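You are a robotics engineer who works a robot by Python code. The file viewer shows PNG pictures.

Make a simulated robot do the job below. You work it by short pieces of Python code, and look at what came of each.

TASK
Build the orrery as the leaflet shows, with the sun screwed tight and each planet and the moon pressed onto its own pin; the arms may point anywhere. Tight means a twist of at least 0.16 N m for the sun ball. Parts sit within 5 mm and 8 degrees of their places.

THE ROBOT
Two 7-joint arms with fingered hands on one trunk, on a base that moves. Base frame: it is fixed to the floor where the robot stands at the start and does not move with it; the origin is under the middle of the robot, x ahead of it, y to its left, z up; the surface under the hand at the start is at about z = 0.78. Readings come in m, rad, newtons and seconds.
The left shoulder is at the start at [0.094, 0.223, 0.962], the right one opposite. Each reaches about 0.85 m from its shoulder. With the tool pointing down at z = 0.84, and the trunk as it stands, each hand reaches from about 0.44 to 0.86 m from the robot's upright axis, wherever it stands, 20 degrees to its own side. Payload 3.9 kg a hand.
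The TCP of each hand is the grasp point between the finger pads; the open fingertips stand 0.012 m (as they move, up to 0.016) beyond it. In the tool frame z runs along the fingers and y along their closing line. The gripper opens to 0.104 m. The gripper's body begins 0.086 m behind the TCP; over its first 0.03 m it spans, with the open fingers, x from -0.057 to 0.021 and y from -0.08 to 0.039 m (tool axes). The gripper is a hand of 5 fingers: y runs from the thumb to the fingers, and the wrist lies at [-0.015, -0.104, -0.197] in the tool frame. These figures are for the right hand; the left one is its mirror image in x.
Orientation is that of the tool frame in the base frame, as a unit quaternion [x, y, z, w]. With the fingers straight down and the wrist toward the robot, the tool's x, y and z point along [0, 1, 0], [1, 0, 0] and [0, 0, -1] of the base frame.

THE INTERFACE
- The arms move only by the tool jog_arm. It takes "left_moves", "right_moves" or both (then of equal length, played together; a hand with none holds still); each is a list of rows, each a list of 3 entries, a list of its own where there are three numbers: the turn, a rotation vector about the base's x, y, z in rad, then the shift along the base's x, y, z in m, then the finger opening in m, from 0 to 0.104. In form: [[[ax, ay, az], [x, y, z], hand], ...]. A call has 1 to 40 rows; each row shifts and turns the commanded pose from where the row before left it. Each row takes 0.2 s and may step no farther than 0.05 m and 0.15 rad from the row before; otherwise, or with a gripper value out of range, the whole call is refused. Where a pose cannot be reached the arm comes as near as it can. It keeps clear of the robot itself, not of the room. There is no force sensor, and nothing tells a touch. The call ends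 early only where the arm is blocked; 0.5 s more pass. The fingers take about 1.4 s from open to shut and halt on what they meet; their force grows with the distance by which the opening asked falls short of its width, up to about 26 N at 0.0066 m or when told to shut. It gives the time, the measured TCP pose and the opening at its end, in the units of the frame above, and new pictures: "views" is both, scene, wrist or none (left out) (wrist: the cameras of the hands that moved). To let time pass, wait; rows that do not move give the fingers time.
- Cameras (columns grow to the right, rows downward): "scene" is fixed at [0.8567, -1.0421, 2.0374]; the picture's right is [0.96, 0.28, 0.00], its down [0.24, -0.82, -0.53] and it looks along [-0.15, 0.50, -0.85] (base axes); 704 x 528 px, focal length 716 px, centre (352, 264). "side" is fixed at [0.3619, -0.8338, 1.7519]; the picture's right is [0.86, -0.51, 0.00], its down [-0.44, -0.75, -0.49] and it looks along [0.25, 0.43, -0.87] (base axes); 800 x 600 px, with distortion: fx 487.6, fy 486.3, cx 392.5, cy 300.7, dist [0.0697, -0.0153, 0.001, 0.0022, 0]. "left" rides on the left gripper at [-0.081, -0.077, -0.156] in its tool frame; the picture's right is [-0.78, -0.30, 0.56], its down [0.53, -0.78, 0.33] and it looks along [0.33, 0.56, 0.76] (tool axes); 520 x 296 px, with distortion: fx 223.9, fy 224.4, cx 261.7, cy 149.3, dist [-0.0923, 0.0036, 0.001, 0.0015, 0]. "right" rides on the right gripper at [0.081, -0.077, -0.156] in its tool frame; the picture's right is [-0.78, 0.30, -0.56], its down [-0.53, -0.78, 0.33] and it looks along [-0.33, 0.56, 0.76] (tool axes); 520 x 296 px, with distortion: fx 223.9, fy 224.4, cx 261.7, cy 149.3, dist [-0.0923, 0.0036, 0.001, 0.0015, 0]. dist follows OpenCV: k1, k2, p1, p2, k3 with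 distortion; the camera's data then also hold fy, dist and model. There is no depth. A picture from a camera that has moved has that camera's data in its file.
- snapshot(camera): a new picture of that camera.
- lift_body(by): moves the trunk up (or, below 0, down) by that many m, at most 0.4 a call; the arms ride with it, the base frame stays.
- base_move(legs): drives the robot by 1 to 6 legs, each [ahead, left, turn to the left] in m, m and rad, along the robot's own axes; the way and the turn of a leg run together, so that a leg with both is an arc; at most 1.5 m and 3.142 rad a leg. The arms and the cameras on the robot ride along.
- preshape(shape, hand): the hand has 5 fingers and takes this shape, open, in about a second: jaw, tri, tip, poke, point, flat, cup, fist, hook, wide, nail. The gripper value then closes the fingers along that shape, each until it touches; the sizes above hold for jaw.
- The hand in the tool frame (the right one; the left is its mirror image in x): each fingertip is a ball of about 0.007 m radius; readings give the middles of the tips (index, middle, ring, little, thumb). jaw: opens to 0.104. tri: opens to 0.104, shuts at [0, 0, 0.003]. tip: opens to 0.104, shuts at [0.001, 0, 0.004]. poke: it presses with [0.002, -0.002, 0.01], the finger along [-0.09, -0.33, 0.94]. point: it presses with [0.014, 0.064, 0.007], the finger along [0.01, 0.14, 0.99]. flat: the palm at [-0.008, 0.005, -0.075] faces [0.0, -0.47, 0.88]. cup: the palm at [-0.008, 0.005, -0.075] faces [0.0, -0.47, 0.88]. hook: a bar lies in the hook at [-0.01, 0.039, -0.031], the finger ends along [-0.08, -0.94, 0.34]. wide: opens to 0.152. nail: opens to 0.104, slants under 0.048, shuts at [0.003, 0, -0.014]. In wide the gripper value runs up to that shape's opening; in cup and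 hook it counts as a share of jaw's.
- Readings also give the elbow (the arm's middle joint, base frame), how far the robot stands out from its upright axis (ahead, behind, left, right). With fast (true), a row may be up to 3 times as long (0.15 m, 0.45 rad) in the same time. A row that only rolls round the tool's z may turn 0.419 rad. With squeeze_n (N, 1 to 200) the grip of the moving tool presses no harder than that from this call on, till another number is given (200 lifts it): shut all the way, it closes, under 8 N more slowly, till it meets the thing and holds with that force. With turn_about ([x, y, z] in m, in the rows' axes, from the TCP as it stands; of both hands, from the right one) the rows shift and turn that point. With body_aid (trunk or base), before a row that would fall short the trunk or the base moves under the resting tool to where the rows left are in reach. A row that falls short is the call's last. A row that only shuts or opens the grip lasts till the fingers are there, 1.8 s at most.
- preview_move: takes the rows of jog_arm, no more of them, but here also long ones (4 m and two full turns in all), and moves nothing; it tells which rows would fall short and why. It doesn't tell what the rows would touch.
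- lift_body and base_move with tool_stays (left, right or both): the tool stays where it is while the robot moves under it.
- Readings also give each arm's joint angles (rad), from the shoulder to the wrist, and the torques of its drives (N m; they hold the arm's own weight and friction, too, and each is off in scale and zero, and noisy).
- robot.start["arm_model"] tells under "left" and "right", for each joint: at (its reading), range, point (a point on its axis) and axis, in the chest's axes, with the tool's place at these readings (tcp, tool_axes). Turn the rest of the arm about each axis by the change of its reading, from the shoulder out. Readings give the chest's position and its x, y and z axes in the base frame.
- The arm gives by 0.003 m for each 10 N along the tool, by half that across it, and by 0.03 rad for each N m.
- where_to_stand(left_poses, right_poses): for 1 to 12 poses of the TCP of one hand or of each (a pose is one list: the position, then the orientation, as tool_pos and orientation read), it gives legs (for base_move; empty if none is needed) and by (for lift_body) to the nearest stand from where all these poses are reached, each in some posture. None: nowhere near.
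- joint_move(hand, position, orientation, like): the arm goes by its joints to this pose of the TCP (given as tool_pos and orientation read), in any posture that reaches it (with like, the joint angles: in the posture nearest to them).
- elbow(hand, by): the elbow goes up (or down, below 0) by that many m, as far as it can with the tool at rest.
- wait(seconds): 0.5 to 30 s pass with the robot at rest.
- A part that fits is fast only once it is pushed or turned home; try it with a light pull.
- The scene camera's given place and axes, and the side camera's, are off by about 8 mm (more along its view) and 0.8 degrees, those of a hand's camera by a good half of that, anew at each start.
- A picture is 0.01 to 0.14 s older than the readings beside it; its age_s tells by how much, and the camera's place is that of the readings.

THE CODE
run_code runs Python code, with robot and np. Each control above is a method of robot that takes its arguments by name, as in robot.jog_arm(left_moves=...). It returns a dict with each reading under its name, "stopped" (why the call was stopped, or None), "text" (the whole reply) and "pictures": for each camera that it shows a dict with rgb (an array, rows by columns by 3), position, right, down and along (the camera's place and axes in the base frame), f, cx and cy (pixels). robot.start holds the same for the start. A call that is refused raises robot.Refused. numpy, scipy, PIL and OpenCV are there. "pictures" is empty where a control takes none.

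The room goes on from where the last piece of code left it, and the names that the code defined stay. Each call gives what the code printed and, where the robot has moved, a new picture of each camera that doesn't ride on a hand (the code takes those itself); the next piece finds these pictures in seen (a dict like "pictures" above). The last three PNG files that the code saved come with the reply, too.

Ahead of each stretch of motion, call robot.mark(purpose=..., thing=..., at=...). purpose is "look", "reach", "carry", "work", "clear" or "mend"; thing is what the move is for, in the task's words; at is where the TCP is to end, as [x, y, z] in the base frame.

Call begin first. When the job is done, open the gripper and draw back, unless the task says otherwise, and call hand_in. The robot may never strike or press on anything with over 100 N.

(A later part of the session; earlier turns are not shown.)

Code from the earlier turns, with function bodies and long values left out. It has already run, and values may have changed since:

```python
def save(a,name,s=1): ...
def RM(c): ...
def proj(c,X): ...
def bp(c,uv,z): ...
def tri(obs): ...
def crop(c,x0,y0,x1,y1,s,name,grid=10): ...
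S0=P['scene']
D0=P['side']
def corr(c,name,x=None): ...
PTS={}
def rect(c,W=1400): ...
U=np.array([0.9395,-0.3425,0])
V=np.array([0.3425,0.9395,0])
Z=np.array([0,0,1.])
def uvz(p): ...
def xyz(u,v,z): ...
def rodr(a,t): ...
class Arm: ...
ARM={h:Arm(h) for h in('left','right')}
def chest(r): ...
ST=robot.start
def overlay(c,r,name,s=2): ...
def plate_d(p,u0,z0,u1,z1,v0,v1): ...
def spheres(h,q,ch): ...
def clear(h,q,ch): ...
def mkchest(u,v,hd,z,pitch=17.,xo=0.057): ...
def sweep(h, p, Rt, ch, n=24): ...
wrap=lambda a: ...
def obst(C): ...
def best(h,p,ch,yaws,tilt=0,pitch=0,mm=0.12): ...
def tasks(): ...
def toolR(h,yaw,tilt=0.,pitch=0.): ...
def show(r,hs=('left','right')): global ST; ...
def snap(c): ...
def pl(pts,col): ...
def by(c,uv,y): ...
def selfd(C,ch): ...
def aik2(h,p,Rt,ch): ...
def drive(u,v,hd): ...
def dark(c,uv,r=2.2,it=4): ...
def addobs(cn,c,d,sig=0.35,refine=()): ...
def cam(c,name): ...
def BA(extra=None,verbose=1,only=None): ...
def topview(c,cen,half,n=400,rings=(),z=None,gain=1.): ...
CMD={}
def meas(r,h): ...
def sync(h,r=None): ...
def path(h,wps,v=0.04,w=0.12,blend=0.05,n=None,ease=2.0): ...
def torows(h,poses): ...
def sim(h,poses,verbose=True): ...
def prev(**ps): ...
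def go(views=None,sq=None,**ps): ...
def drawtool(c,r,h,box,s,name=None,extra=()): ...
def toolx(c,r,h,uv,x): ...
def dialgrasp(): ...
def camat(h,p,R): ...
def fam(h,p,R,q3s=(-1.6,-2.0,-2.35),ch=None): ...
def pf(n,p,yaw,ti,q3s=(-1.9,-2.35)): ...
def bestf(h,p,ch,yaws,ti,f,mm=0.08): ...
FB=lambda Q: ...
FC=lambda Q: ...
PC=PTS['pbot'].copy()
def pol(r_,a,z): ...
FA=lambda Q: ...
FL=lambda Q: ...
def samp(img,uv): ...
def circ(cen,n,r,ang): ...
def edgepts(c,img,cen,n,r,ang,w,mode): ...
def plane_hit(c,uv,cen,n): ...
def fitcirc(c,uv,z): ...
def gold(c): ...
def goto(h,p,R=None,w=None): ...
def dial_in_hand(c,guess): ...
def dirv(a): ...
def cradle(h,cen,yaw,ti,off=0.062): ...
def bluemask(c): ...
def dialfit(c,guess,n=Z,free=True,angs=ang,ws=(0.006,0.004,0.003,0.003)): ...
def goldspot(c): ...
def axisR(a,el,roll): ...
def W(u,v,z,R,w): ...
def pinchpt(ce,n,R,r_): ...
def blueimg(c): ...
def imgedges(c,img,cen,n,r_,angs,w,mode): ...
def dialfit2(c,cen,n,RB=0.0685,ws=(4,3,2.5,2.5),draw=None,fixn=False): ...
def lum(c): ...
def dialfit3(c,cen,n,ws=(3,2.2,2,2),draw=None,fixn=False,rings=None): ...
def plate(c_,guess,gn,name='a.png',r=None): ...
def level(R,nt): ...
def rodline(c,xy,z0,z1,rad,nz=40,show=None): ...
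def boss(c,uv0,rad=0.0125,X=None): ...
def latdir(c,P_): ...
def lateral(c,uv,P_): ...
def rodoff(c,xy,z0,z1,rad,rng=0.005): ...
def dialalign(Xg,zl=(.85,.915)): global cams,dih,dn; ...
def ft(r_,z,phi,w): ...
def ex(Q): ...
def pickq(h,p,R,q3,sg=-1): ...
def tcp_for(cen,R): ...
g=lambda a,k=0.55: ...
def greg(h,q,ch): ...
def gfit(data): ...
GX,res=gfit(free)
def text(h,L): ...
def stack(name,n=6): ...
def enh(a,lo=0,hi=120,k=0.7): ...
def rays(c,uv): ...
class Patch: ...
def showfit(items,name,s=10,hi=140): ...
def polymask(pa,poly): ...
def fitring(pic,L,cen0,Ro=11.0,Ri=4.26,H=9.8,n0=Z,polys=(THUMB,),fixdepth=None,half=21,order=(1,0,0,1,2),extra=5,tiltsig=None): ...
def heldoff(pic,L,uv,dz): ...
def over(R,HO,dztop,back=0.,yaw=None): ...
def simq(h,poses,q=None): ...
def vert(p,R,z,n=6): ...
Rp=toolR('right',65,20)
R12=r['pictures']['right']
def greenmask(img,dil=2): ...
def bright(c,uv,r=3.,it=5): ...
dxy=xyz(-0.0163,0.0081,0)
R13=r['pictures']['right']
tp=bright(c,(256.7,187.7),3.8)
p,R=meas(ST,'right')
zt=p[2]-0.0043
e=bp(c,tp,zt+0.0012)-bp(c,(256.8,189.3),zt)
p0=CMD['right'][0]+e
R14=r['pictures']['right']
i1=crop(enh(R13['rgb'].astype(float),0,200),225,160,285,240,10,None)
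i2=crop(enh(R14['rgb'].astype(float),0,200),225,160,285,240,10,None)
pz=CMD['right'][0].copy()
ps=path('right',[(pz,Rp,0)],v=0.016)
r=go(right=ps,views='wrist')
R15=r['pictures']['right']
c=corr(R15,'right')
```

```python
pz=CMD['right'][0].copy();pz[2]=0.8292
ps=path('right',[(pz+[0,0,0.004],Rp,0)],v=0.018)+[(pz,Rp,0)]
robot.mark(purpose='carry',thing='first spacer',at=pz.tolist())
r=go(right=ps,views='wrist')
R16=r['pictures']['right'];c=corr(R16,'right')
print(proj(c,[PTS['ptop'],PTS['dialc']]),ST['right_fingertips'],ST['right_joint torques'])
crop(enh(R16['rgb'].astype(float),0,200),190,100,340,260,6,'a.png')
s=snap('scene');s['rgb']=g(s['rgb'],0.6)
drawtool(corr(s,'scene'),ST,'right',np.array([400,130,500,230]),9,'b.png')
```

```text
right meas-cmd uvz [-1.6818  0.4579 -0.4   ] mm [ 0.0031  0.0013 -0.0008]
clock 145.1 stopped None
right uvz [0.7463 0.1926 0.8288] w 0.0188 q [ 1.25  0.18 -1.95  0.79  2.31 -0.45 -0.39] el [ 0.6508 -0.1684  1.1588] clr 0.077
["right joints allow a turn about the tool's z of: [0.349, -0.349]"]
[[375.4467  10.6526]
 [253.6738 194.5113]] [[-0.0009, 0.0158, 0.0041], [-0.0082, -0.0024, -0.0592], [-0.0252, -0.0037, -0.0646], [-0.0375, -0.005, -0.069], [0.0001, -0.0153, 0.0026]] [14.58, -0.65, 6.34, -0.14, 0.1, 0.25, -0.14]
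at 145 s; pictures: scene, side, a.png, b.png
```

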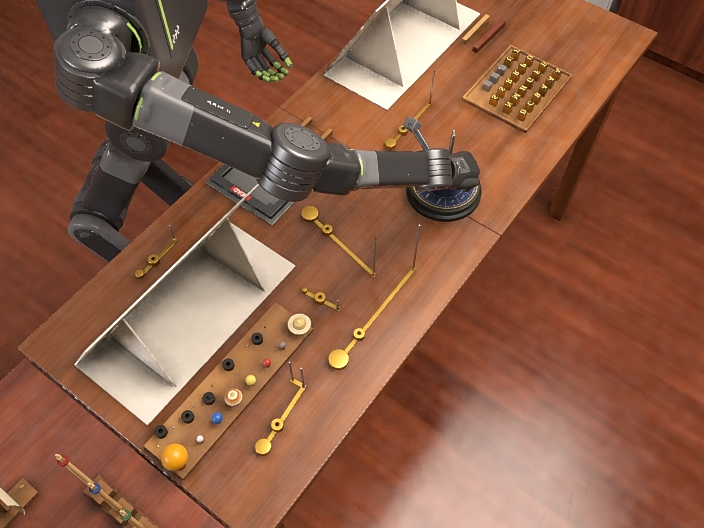

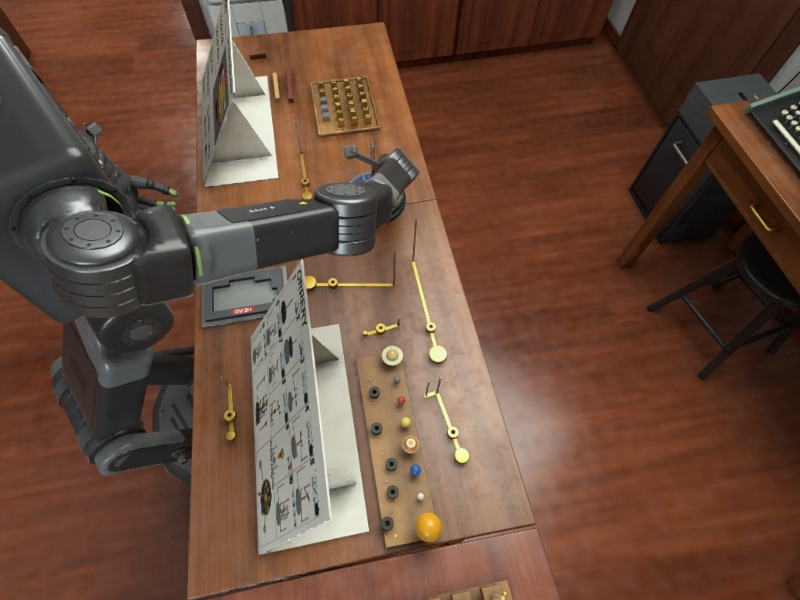

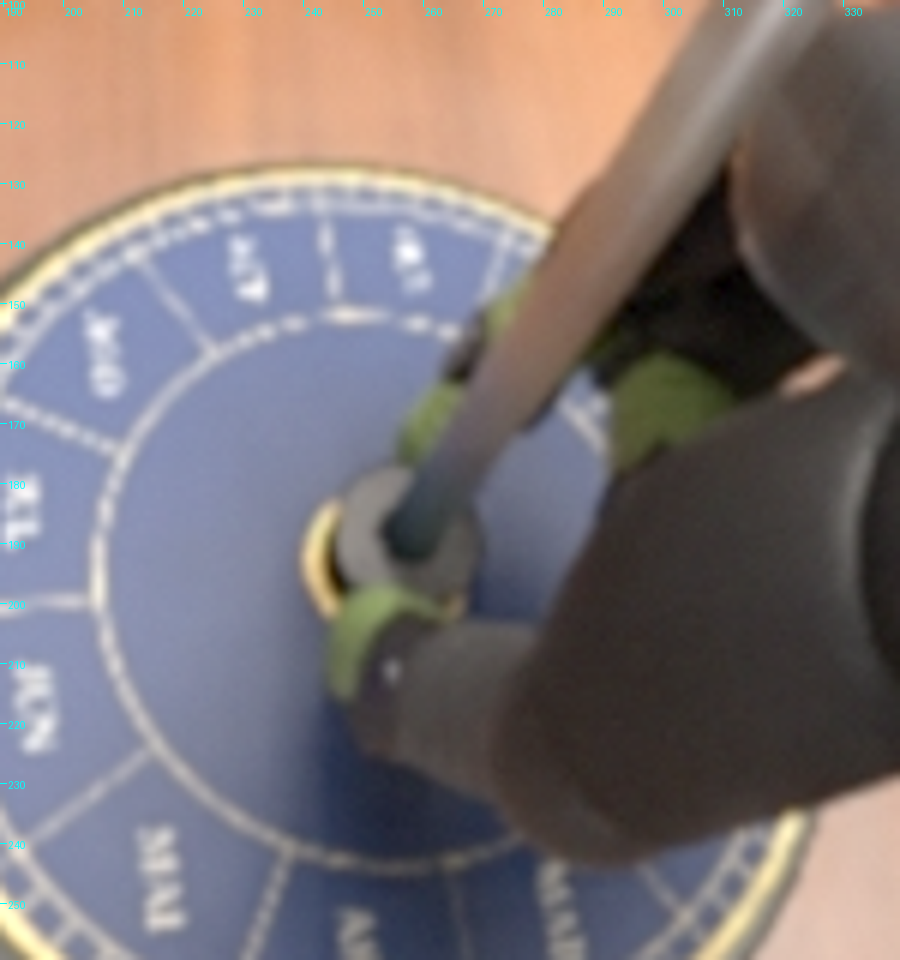

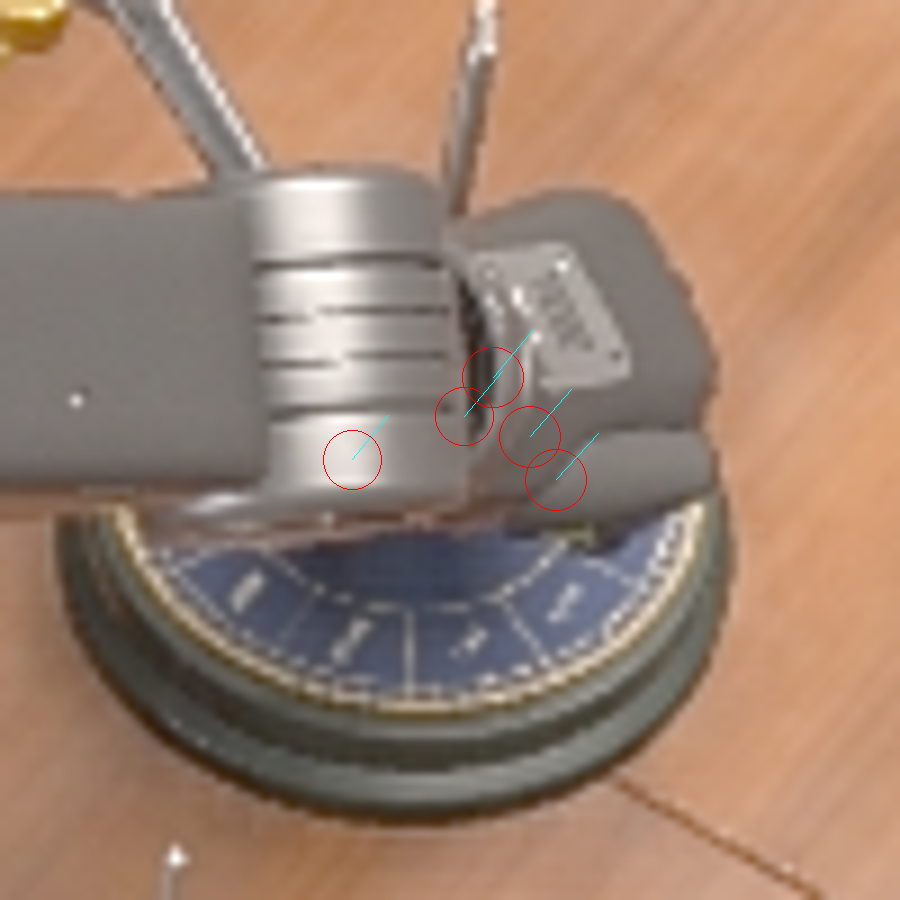

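```python
c=corr(R16,'right');print(dialfit3(c,PTS['dialc'],Z,fixn=True)[0]@np.c_[U,V,Z])
p0=CMD['right'][0].copy()
for yg,tg in ((30,20),(15,20),(0,20),(35,20),(150,20)):
    Rg=toolR('right',yg,tg);pg=PTS['hSa']+[0,0,0.0]
    ps=path('right',[(p0+0.03*dirv(-25)+[0,0,0.05],None,0.045),(xyz(0.80,0.08,1.0),None,None),(xyz(0.80,-0.12,1.0),Rg,None),(pg+[0,0,.05],Rg,None),(pg,None,None)],v=0.04,w=0.13,blend=0.06)
    Q,cl=simq('right',ps);print(yg,len(ps),'minq6 %.2f maxdq %.2f minq3 %.2f cl %.3f'%(np.abs(Q[:,5]).min(),np.abs(np.diff(Q,axis=0)).max(),Q[:,2].min(),cl.min()),Q[-1].round(2),fam('right',pg,Rg))
```

```text
[0.7472 0.1945 0.8123]
30 18 minq6 0.00 maxdq 0.37 minq3 -2.48 cl 0.077 [ 1.26  1.1  -2.19  1.45  1.05  0.06  0.97] [' 0.90  1.16 -1.65  1.45  1.72 -0.14  0.11 c49', ' 1.20  1.12 -2.09  1.45  0.22  0.03  1.76 c71', ' 1.32  1.08 -2.28  1.45 -1.90 -0.09 -2.33 c80', ' 1.32  1.08 -2.28  1.45  1.24  0.09  0.82 c80']
15 19 minq6 0.18 maxdq 0.63 minq3 -2.54 cl 0.055 [ 1.12  1.15 -1.99  1.57 -0.01 -0.26  2.15] [' 0.84  1.17 -1.60  1.57  0.34 -0.28  1.66 c36', ' 0.84  1.17 -1.60  1.57 -2.80  0.28 -1.49 c36', ' 1.18  1.14 -2.07  1.57 -0.08 -0.25  2.24 c57', ' 1.31  1.10 -2.27  1.57 -0.29 -0.27  2.54 c65', ' 1.31  1.10 -2.27  1.57  2.85  0.27 -0.61 c65']
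0 21 minq6 0.16 maxdq 0.73 minq3 -2.54 cl 0.053 [ 1.26  1.09 -2.2   1.67 -0.05 -0.54  2.48] [' 0.80  1.16 -1.57  1.66  0.14 -0.55  2.04 c24', ' 1.14  1.12 -2.04  1.66  0.01 -0.53  2.35 c45', ' 1.40  1.03 -2.41  1.66 -0.12 -0.54  2.66 c59']
35 18 minq6 0.15 maxdq 0.32 minq3 -2.51 cl 0.058 [ 0.97  1.14 -1.74  1.4   2.28 -0.18 -0.48] [' 0.92  1.14 -1.67  1.40  2.18 -0.20 -0.40 c53', ' 0.92  1.14 -1.67  1.40 -0.97  0.20  2.74 c53', ' 1.21  1.10 -2.09  1.40 -0.04  0.13  1.96 c76', ' 1.32  1.07 -2.27  1.40 -2.60 -0.14 -1.69 c85', ' 1.32  1.07 -2.27  1.40  0.55  0.14  1.45 c85']
150 24 minq6 0.48 maxdq 0.22 minq3 -2.02 cl -0.164 [ 1.11  0.38 -1.89  0.2   2.22 -1.7  -2.28] ['unreach']
at 145 s; pictures: none, as the robot has not moved
```

```python
for yg,tg in ((38,20),(42,20),(48,20)):
    Rg=toolR('right',yg,tg);pg=PTS['hSa']+[0,0,0.0]
    ps=path('right',[(p0+0.03*dirv(-25)+[0,0,0.05],None,0.045),(xyz(0.80,0.08,1.0),None,None),(xyz(0.80,-0.12,1.0),toolR('right',60,20),None),(pg+[0,0,.05],Rg,None),(pg,None,None)],v=0.04,w=0.13,blend=0.06)
    back=[(pg+[0,0,z],Rg,0) for z in (.03,.06)]+[(pg+[0,0,z],toolR('right',yg+(68-yg)*k,20),0) for z,k in ((.1,.2),(.14,.4),(.18,.6),(.21,.8))]+[(pg*(1-k)+PTS['ptop']*k+[0,0,.21*(1-k)+.03*k],toolR('right',68,20),0) for k in np.linspace(0.1,1,10)]
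    Q,cl=simq('right',ps+back);print(yg,len(ps),'minq6 %.2f maxdq %.2f minq3 %.2f cl %.3f'%(np.abs(Q[:,5]).min(),np.abs(np.diff(Q,axis=0)).max(),Q[:,2].min(),cl.min()),Q[len(ps)-1].round(2),Q[-1].round(2))
for a in (95,105,115,125):
    print(a,[(y,fam('right',pol(0.187,a,1.02),toolR('right',y,0),q3s=(-2.0,))[:1]) for y in (50,70)])
print(uvz(PC),uvz(ARM['right'].fk(np.array(ST['right_joint angles']),chest(ST))[2][1]))
```

```text
38 18 minq6 0.20 maxdq 0.18 minq3 -2.13 cl 0.065 [ 1.02  1.13 -1.81  1.37  2.52 -0.21 -0.73] [ 1.66  0.31 -2.04  1.15  2.29 -0.56 -0.11]
42 18 minq6 0.28 maxdq 0.16 minq3 -2.10 cl 0.067 [ 1.03  1.11 -1.81  1.33  2.6  -0.29 -0.86] [ 1.66  0.31 -2.04  1.15  2.28 -0.56 -0.11]
48 18 minq6 0.39 maxdq 0.15 minq3 -2.08 cl 0.071 [ 1.04  1.09 -1.81  1.26  2.67 -0.4  -0.99] [ 1.65  0.31 -2.03  1.15  2.27 -0.56 -0.1 ]
95 [(50, ['unreach']), (70, ['unreach'])]
105 [(50, ['unreach']), (70, ['unreach'])]
115 [(50, [' 1.63 -0.36 -2.00  0.68  1.50 -0.84  0.82 c128']), (70, [' 1.64 -0.32 -2.04  0.64  1.86 -0.70  0.24 c133'])]
125 [(50, [' 1.69 -0.29 -2.01  0.93  1.39 -0.85  1.03 c114']), (70, [' 1.66 -0.22 -1.97  0.91  1.60 -0.71  0.51 c119'])]
[0.7461 0.1957 0.8112] [ 0.3592 -0.2742  1.2704]
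at 145 s; pictures: none, as the robot has not moved
```

```python
p0=CMD['right'][0]+[0,0,-0.001]
robot.mark(purpose='clear',thing='first spacer',at=(p0+0.03*dirv(-25)+[0,0,0.05]).tolist())
r=go(right=[(p0,Rp,0.0),(p0,Rp,0.040)])
Rg=toolR('right',38,20);pg=tcp_for(PTS['hSa'],Rg);pg[2]=0.7955
ps=path('right',[(p0+0.012*dirv(-25)+[0,0,0.03],None,0.042),(xyz(0.79,0.10,0.99),None,None),(xyz(0.80,-0.10,1.0),toolR('right',58,20),None),(pg+[0,0,.06],Rg,0.040),(pg+[0,0,.008],None,None)],v=0.04,w=0.13,blend=0.05)+[(pg,Rg,0.040)]
sim('right',ps)
for p,R,_ in ps: print(uvz(p).round(3),end=' ')
robot.mark(purpose='reach',thing='Saturn arm',at=pg.tolist())
r=go(right=ps,views='wrist')
R17=r['pictures']['right'];c=corr(R17,'right')
c['rgb']=g(c['rgb'],0.7)
drawtool(c,ST,'right',np.array([190,130,330,250]),8,'a.png',extra=[(circ(PTS['hSa'],Z,0.011,np.linspace(0,6.3,40))-meas(ST,'right')[0])@meas(ST,'right')[1]])
print(ST['right_joint torques'],(text('right',ST)-res[-1]).round(2))
```

```text
right meas-cmd uvz [-0.3586  1.7917 -1.2   ] mm [ 0.0012  0.0033 -0.0003]
clock 147.0 stopped None
right uvz [0.7476 0.1939 0.827 ] w 0.0411 q [ 1.25  0.17 -1.95  0.78  2.31 -0.45 -0.4 ] el [ 0.6526 -0.1676  1.1603] clr 0.075
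["right joints allow a turn about the tool's z of: [0.349, -0.349]"]
right n 18 min clr 0.066 @17 end 0.066 err 0.0001 margin 0.35 q [ 1.03  1.13 -1.81  1.37  2.51 -0.22 -0.72] el [ 0.6106 -0.4678  1.1858]
[0.754 0.189 0.845] [0.762 0.176 0.873] [0.771 0.152 0.911] [0.779 0.131 0.943] [0.786 0.108 0.971] [0.79  0.078 0.987] [0.793 0.042 0.993] [0.795 0.003 0.995] [ 0.797 -0.036  0.997] [ 0.799 -0.073  0.996] [ 0.801 -0.104  0.983] [ 0.802 -0.129  0.957] [ 0.804 -0.15   0.925] [ 0.806 -0.173  0.891] [ 0.808 -0.192  0.854] [ 0.808 -0.197  0.823] [ 0.808 -0.197  0.804] [ 0.808 -0.197  0.796] right meas-cmd uvz [-0.3073 -0.8589 -1.8   ] mm [ 0.0044 -0.0007  0.0045]
clock 151.1 stopped None
right uvz [ 0.808  -0.1978  0.7937] w 0.0398 q [ 0.98  1.13 -1.74  1.38  2.4  -0.23 -0.63] el [ 0.6071 -0.4706  1.181 ] clr 0.061
["right joints allow a turn about the tool's z of: [0.0, -1.222]"]
[9.47, 5.29, 8.43, 1.05, 0.07, 0.43, -0.05] [-0.33  0.57 -0.21  0.67 -0.13 -0.09 -0.02]
at 151 s; pictures: scene, side, a.png
```

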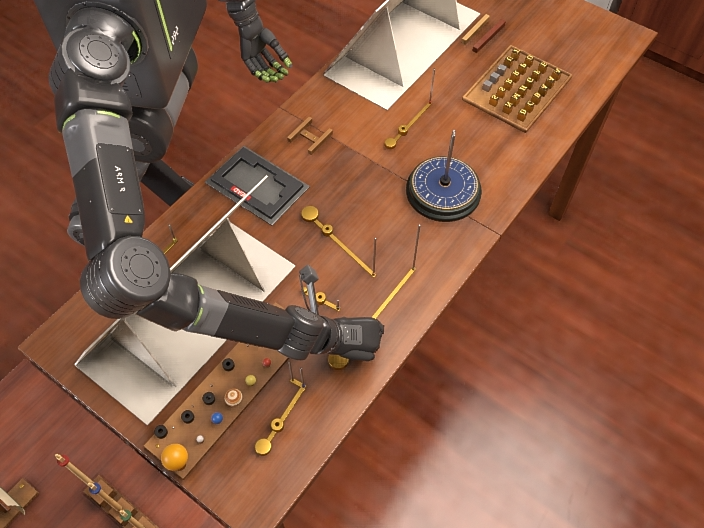

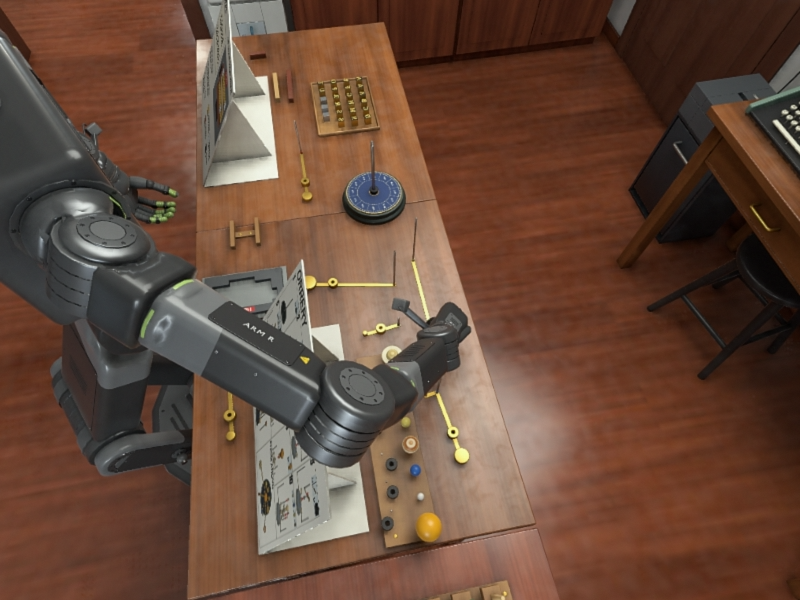

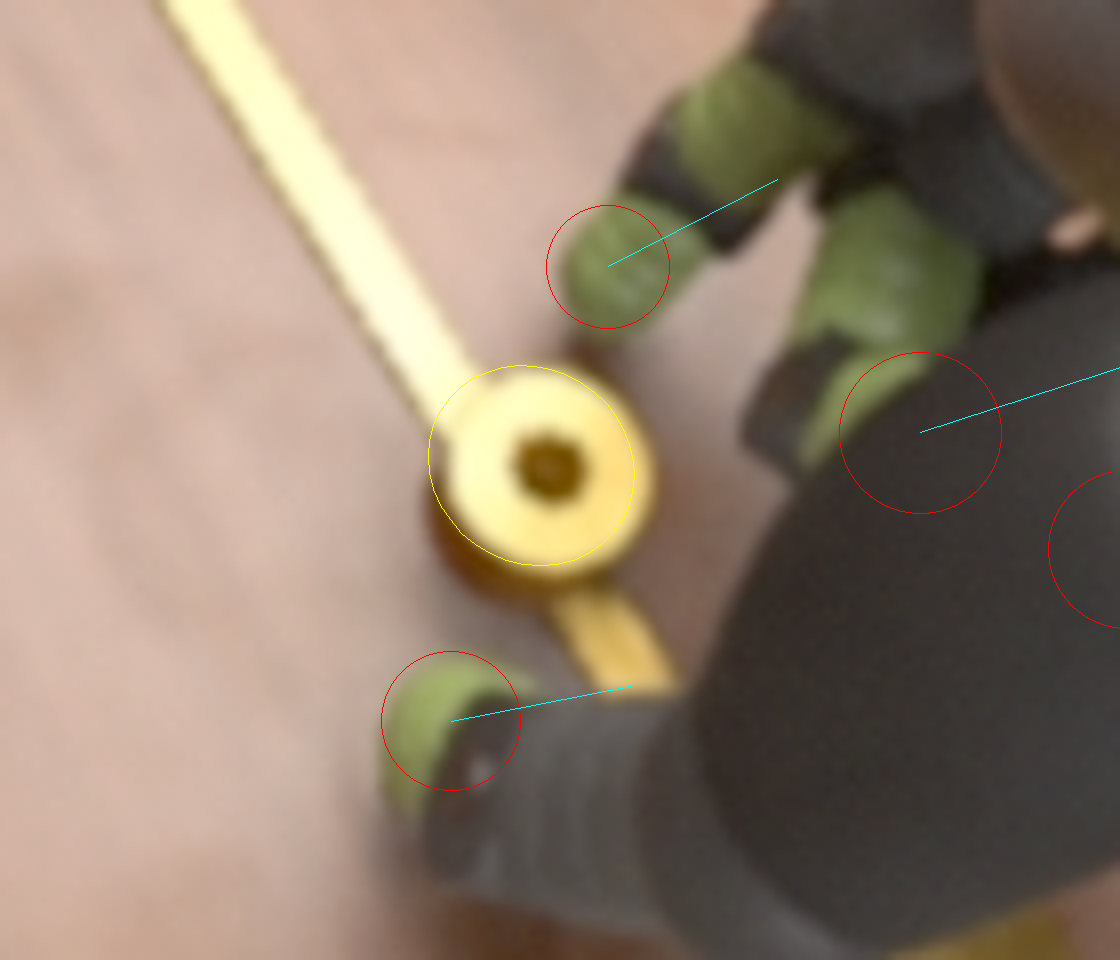

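```python
p1=CMD['right'][0]+[0,0,-0.0018]
robot.mark(purpose='reach',thing='Saturn arm',at=p1.tolist())
r=go(right=[(p1,Rg,0.032),(p1,Rg,0.0)],views='wrist',sq=16)
R18=r['pictures']['right'];L18=ST
print(ST['right_fingertips'],(text('right',ST)-res[-1]).round(2))
p2=p1+[0,0,0.012]
robot.mark(purpose='carry',thing='Saturn arm',at=p2.tolist())
r=go(right=[(p1+[0,0,0.003],Rg,0.0),(p1+[0,0,0.007],Rg,0.0),(p2,Rg,0.0)],views='wrist')
R19=r['pictures']['right']
print(ST['right_fingertips'],(text('right',ST)-res[-1]).round(2))
save(np.hstack([np.array(crop(enh(x['rgb'].astype(float),0,255),225,150,290,230,7,None)) for x in (R17,R18,R19)]),'a.png')
save(np.vstack([R18['rgb'],R19['rgb']]),'b.png',2)
```

```text
right meas-cmd uvz [-0.2407  1.2941 -1.5   ] mm [0.0031 0.0018 0.005 ]
clock 153.8 stopped None
right uvz [ 0.8081 -0.1957  0.7922] w 0.0162 q [ 0.98  1.13 -1.74  1.37  2.39 -0.23 -0.62] el [ 0.6082 -0.472   1.1803] clr 0.060
["right joints allow a turn about the tool's z of: [0.0, -1.222]"]
[[0.0025, 0.0143, 0.0043], [-0.0078, -0.0017, -0.0582], [-0.0247, -0.0057, -0.065], [-0.0375, -0.0063, -0.0704], [0.0005, -0.0161, 0.0027]] [ 0.14  0.27  0.31  0.45 -0.01 -0.04  0.  ]
right meas-cmd uvz [ 0.7095 -1.0204 -0.6   ] mm [0.0023 0.0003 0.002 ]
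clock 154.7 stopped None
right uvz [ 0.809  -0.198   0.8051] w 0.0165 q [ 1.09  1.15 -1.85  1.42  2.44 -0.22 -0.63] el [ 0.6114 -0.4753  1.1907] clr 0.072
["right joints allow a turn about the tool's z of: [0.0, -1.222]"]
[[0.0025, 0.0143, 0.0043], [-0.0079, -0.0022, -0.0589], [-0.0245, -0.0038, -0.0651], [-0.0375, -0.0063, -0.0704], [0.0018, -0.0168, 0.0023]] [ 0.14  0.55  1.37  0.83  0.02 -0.17 -0.02]
at 155 s; pictures: scene, side, a.png, b.png
```

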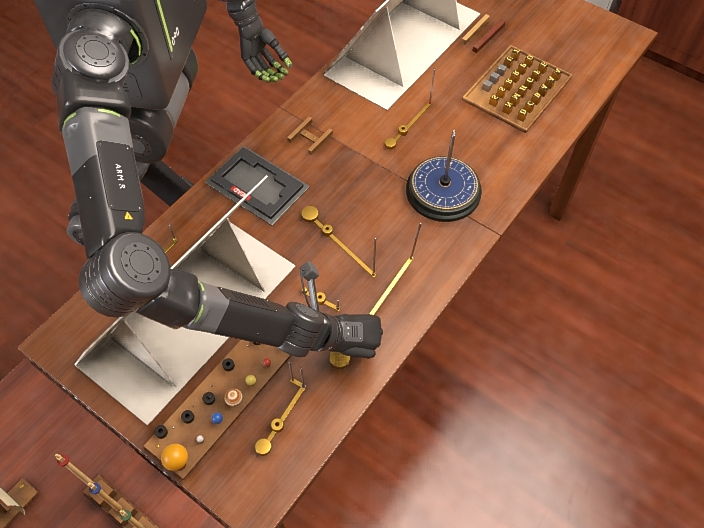

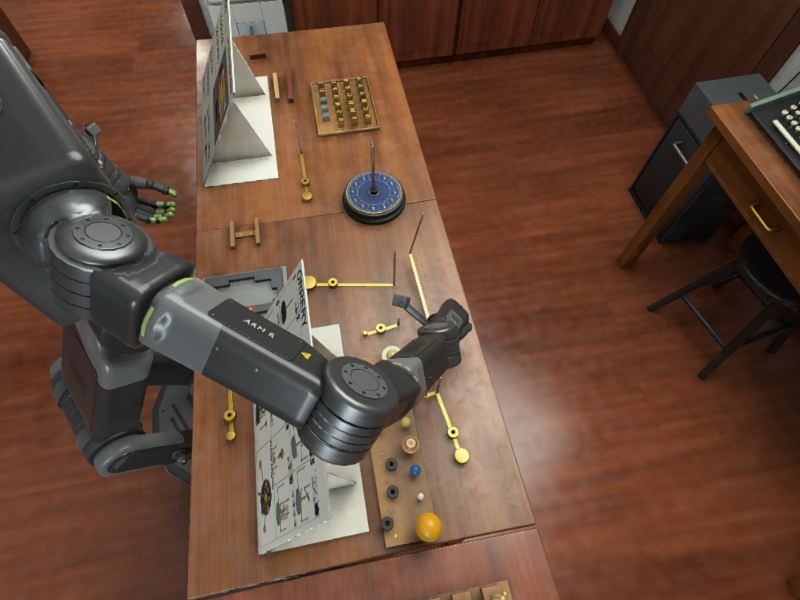

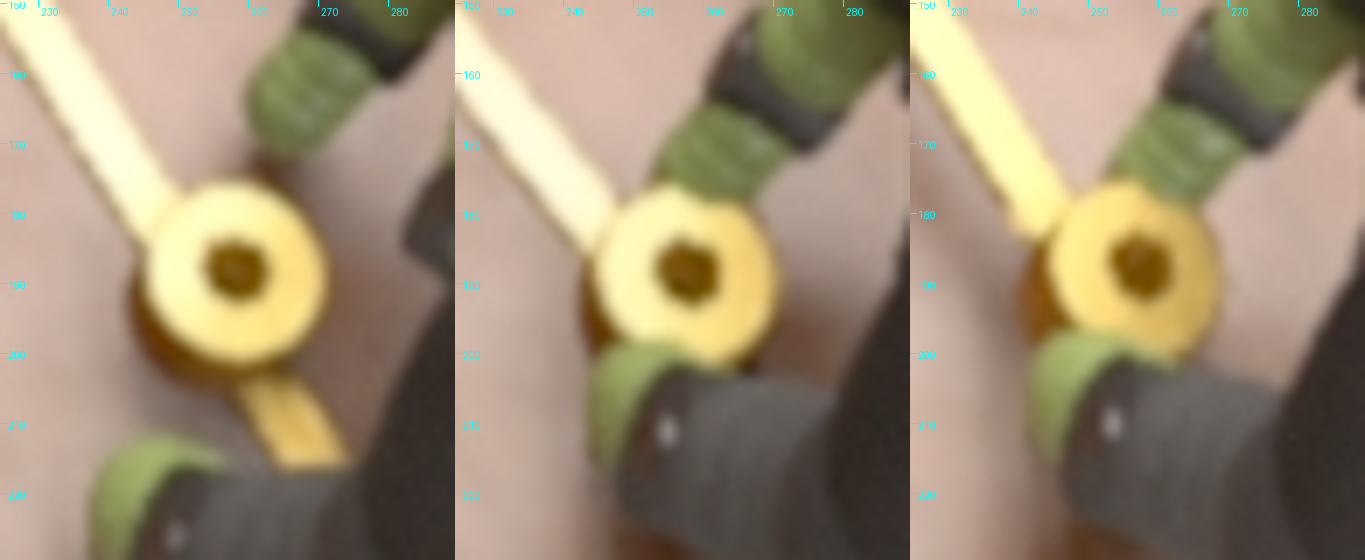

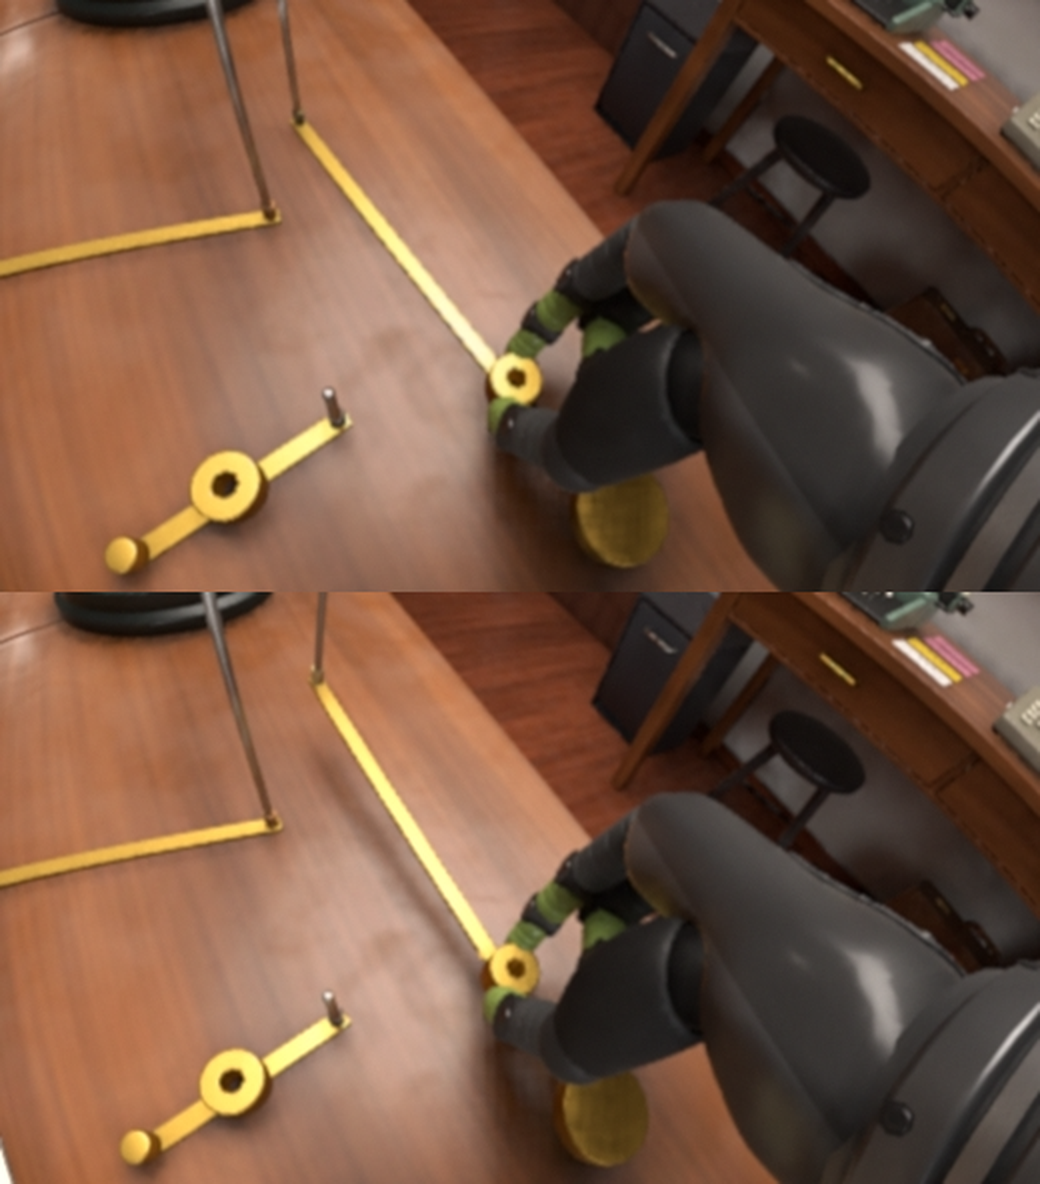

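```python
Sa,Da=seen['scene'],seen['side']
i1=crop(Sa,390,212,440,272,14,None,grid=5);i2=crop(Da,395,205,440,265,14,None,grid=5)
save(np.hstack([np.array(i1),np.array(i2)]),'a.png')
i1=crop(S0,390,212,440,282,12,None,grid=5);i2=crop(D0,395,205,440,275,12,None,grid=5)
save(np.hstack([np.array(i1),np.array(i2)]),'b.png')
for k in('tSa','fSa'): print(k,proj(corr(Sa,'scene'),PTS[k]),proj(corr(Da,'side'),PTS[k]))
crop(enh(R19['rgb'].astype(float),0,160),260,220,340,296,10,'c.png')
```

```text
tSa [[418.9816 224.8128]] [[415.8746 217.8229]]
fSa [[412.771  268.8449]] [[412.7024 260.1889]]
at 155 s; pictures: a.png, b.png, c.png
```

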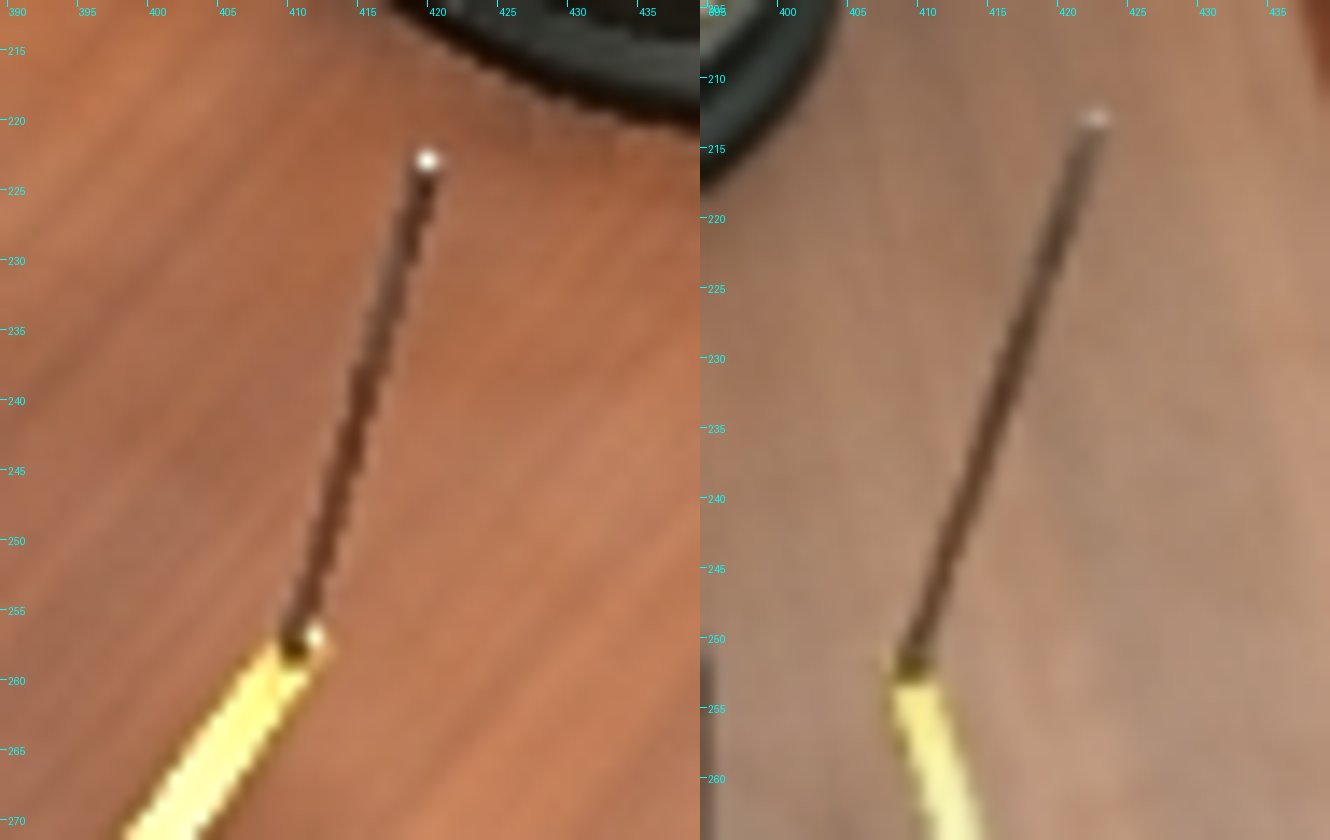

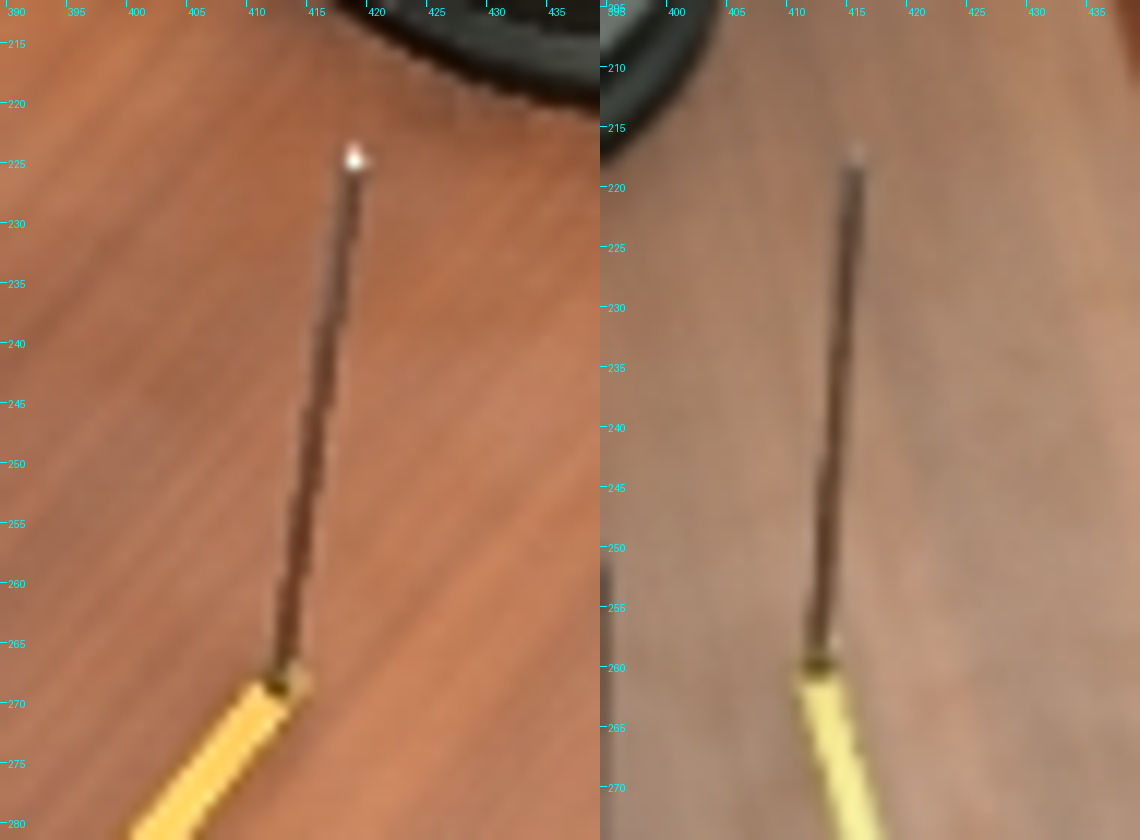

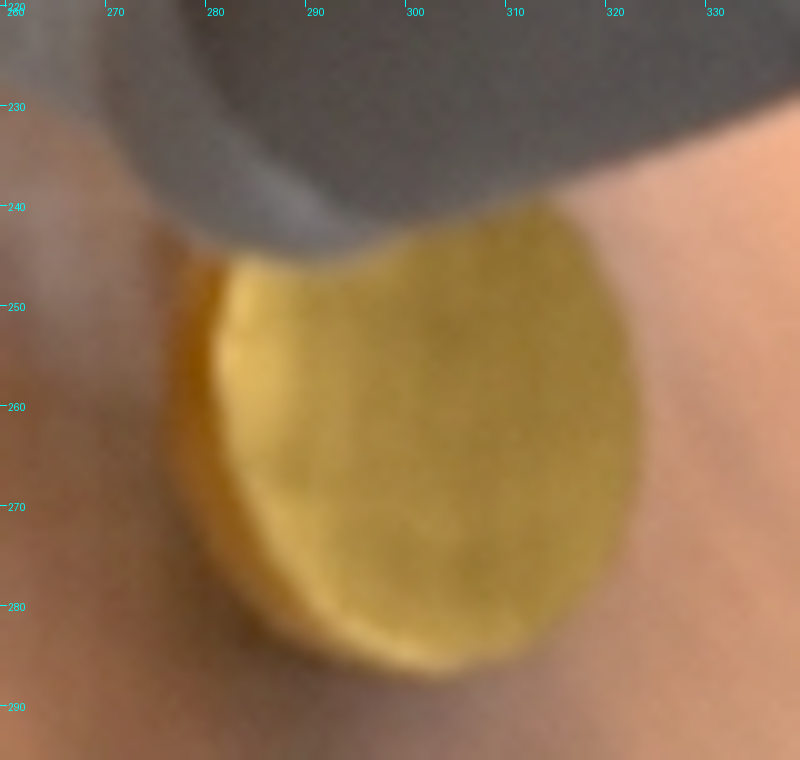

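```python
cs_,cd_=corr(Sa,'scene'),corr(Da,'side')
t_=tri([(cs_,(420.0,222.9)),(cd_,(422.8,212.9))]);f_=tri([(cs_,(410.4,258.0)),(cd_,(409.6,252.0)),(corr(R19,'right'),(158.8,43.0))])
print(uvz(t_[0]),t_[1:],uvz(f_[0]),f_[1:]);d=t_[0]-f_[0];print(np.linalg.norm(d),np.degrees(uvz(d)[:2]/np.linalg.norm(d)))
print('was',uvz(PTS['tSa']),uvz(PTS['fSa']))
c=corr(R18,'right')
for z in (0.785,0.789,0.7927): print(z,uvz(bp(c,(310.5,258),z)),np.linalg.norm(bp(c,(288,258),z)-bp(c,(333,258),z)))
```

```text
[ 0.8155 -0.026   0.9718] ([array([-0. ,  0.1]), array([-0., -0.])],) [ 0.7977 -0.0099  0.8153] ([array([ 0.3, -0.1]), array([0.1, 0.4]), array([-0.5, -0.5])],)
0.158310669698097 [ 6.4565 -5.8156]
was [ 0.806  -0.0106  0.9397] [ 0.8062 -0.0106  0.7823]
0.785 [ 0.8156 -0.2626  0.785 ] 0.039076295032951965
0.789 [ 0.8138 -0.2618  0.789 ] 0.0381871957722173
0.7927 [ 0.8121 -0.2611  0.7927] 0.0373647789560376
at 155 s; pictures: none, as the robot has not moved
```

```python
robot.mark(purpose='mend',thing='Saturn arm',at=p1.tolist())
r=go(right=[(p1+[0,0,0.006],Rg,0.0),(p1+[0,0,0.001],Rg,0.0),(p1+[0,0,0.0],Rg,0.0),(p1,Rg,0.040)])
Rg0=Rg;Rg=toolR('right',93,20);pg=tcp_for(PTS['hSa'],Rg);pg[2]=0.7985
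ps=path('right',[(p1+[0,0,0.006],toolR('right',46,20),None),(pg+[0,0,0.002],toolR('right',85,20),None),(pg,Rg,0.038)],v=0.02,w=0.14)
sim('right',ps)
robot.mark(purpose='mend',thing='Saturn arm',at=pg.tolist())
r=go(right=ps,views='wrist')
R20=r['pictures']['right'];c=corr(R20,'right')
c['rgb']=g(c['rgb'],0.7)
drawtool(c,ST,'right',np.array([190,130,330,250]),8,'a.png',extra=[(circ(PTS['hSa'],Z,0.011,np.linspace(0,6.3,40))-meas(ST,'right')[0])@meas(ST,'right')[1]])
save(R20['rgb'],'b.png',2)
print(ST['right_joint torques'],(text('right',ST)-res[-1]).round(2))
```

```text
right meas-cmd uvz [-0.9669  1.2422  0.4   ] mm [0.0031 0.0018 0.005 ]
clock 157.0 stopped None
right uvz [ 0.8074 -0.1957  0.7941] w 0.0421 q [ 1.02  1.13 -1.8   1.38  2.46 -0.22 -0.67] el [ 0.6108 -0.4698  1.1822] clr 0.065
["right joints allow a turn about the tool's z of: [0.0, -1.222]"]
right n 8 min clr 0.057 @7 end 0.057 err 0.0001 margin 0.38 q [ 1.02  0.76 -1.58  0.66  2.42 -1.24 -1.49] el [ 0.6471 -0.3668  1.1371]
right meas-cmd uvz [-0.1213  0.4906 -0.6   ] mm [ 0.002   0.0009 -0.0027]
clock 159.3 stopped None
right uvz [ 0.8083 -0.1947  0.7979] w 0.0368 q [ 1.01  0.77 -1.56  0.66  2.4  -1.23 -1.49] el [ 0.6476 -0.3659  1.1355] clr 0.058
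["right joints allow a turn about the tool's z of: [0.873, -0.175]"]
[12.58, 4.38, 6.18, 0.42, 0.89, -0.05, -0.05] [-0.72  0.51 -0.83  0.74 -0.05  0.09 -0.02]
at 159 s; pictures: scene, side, a.png, b.png
```

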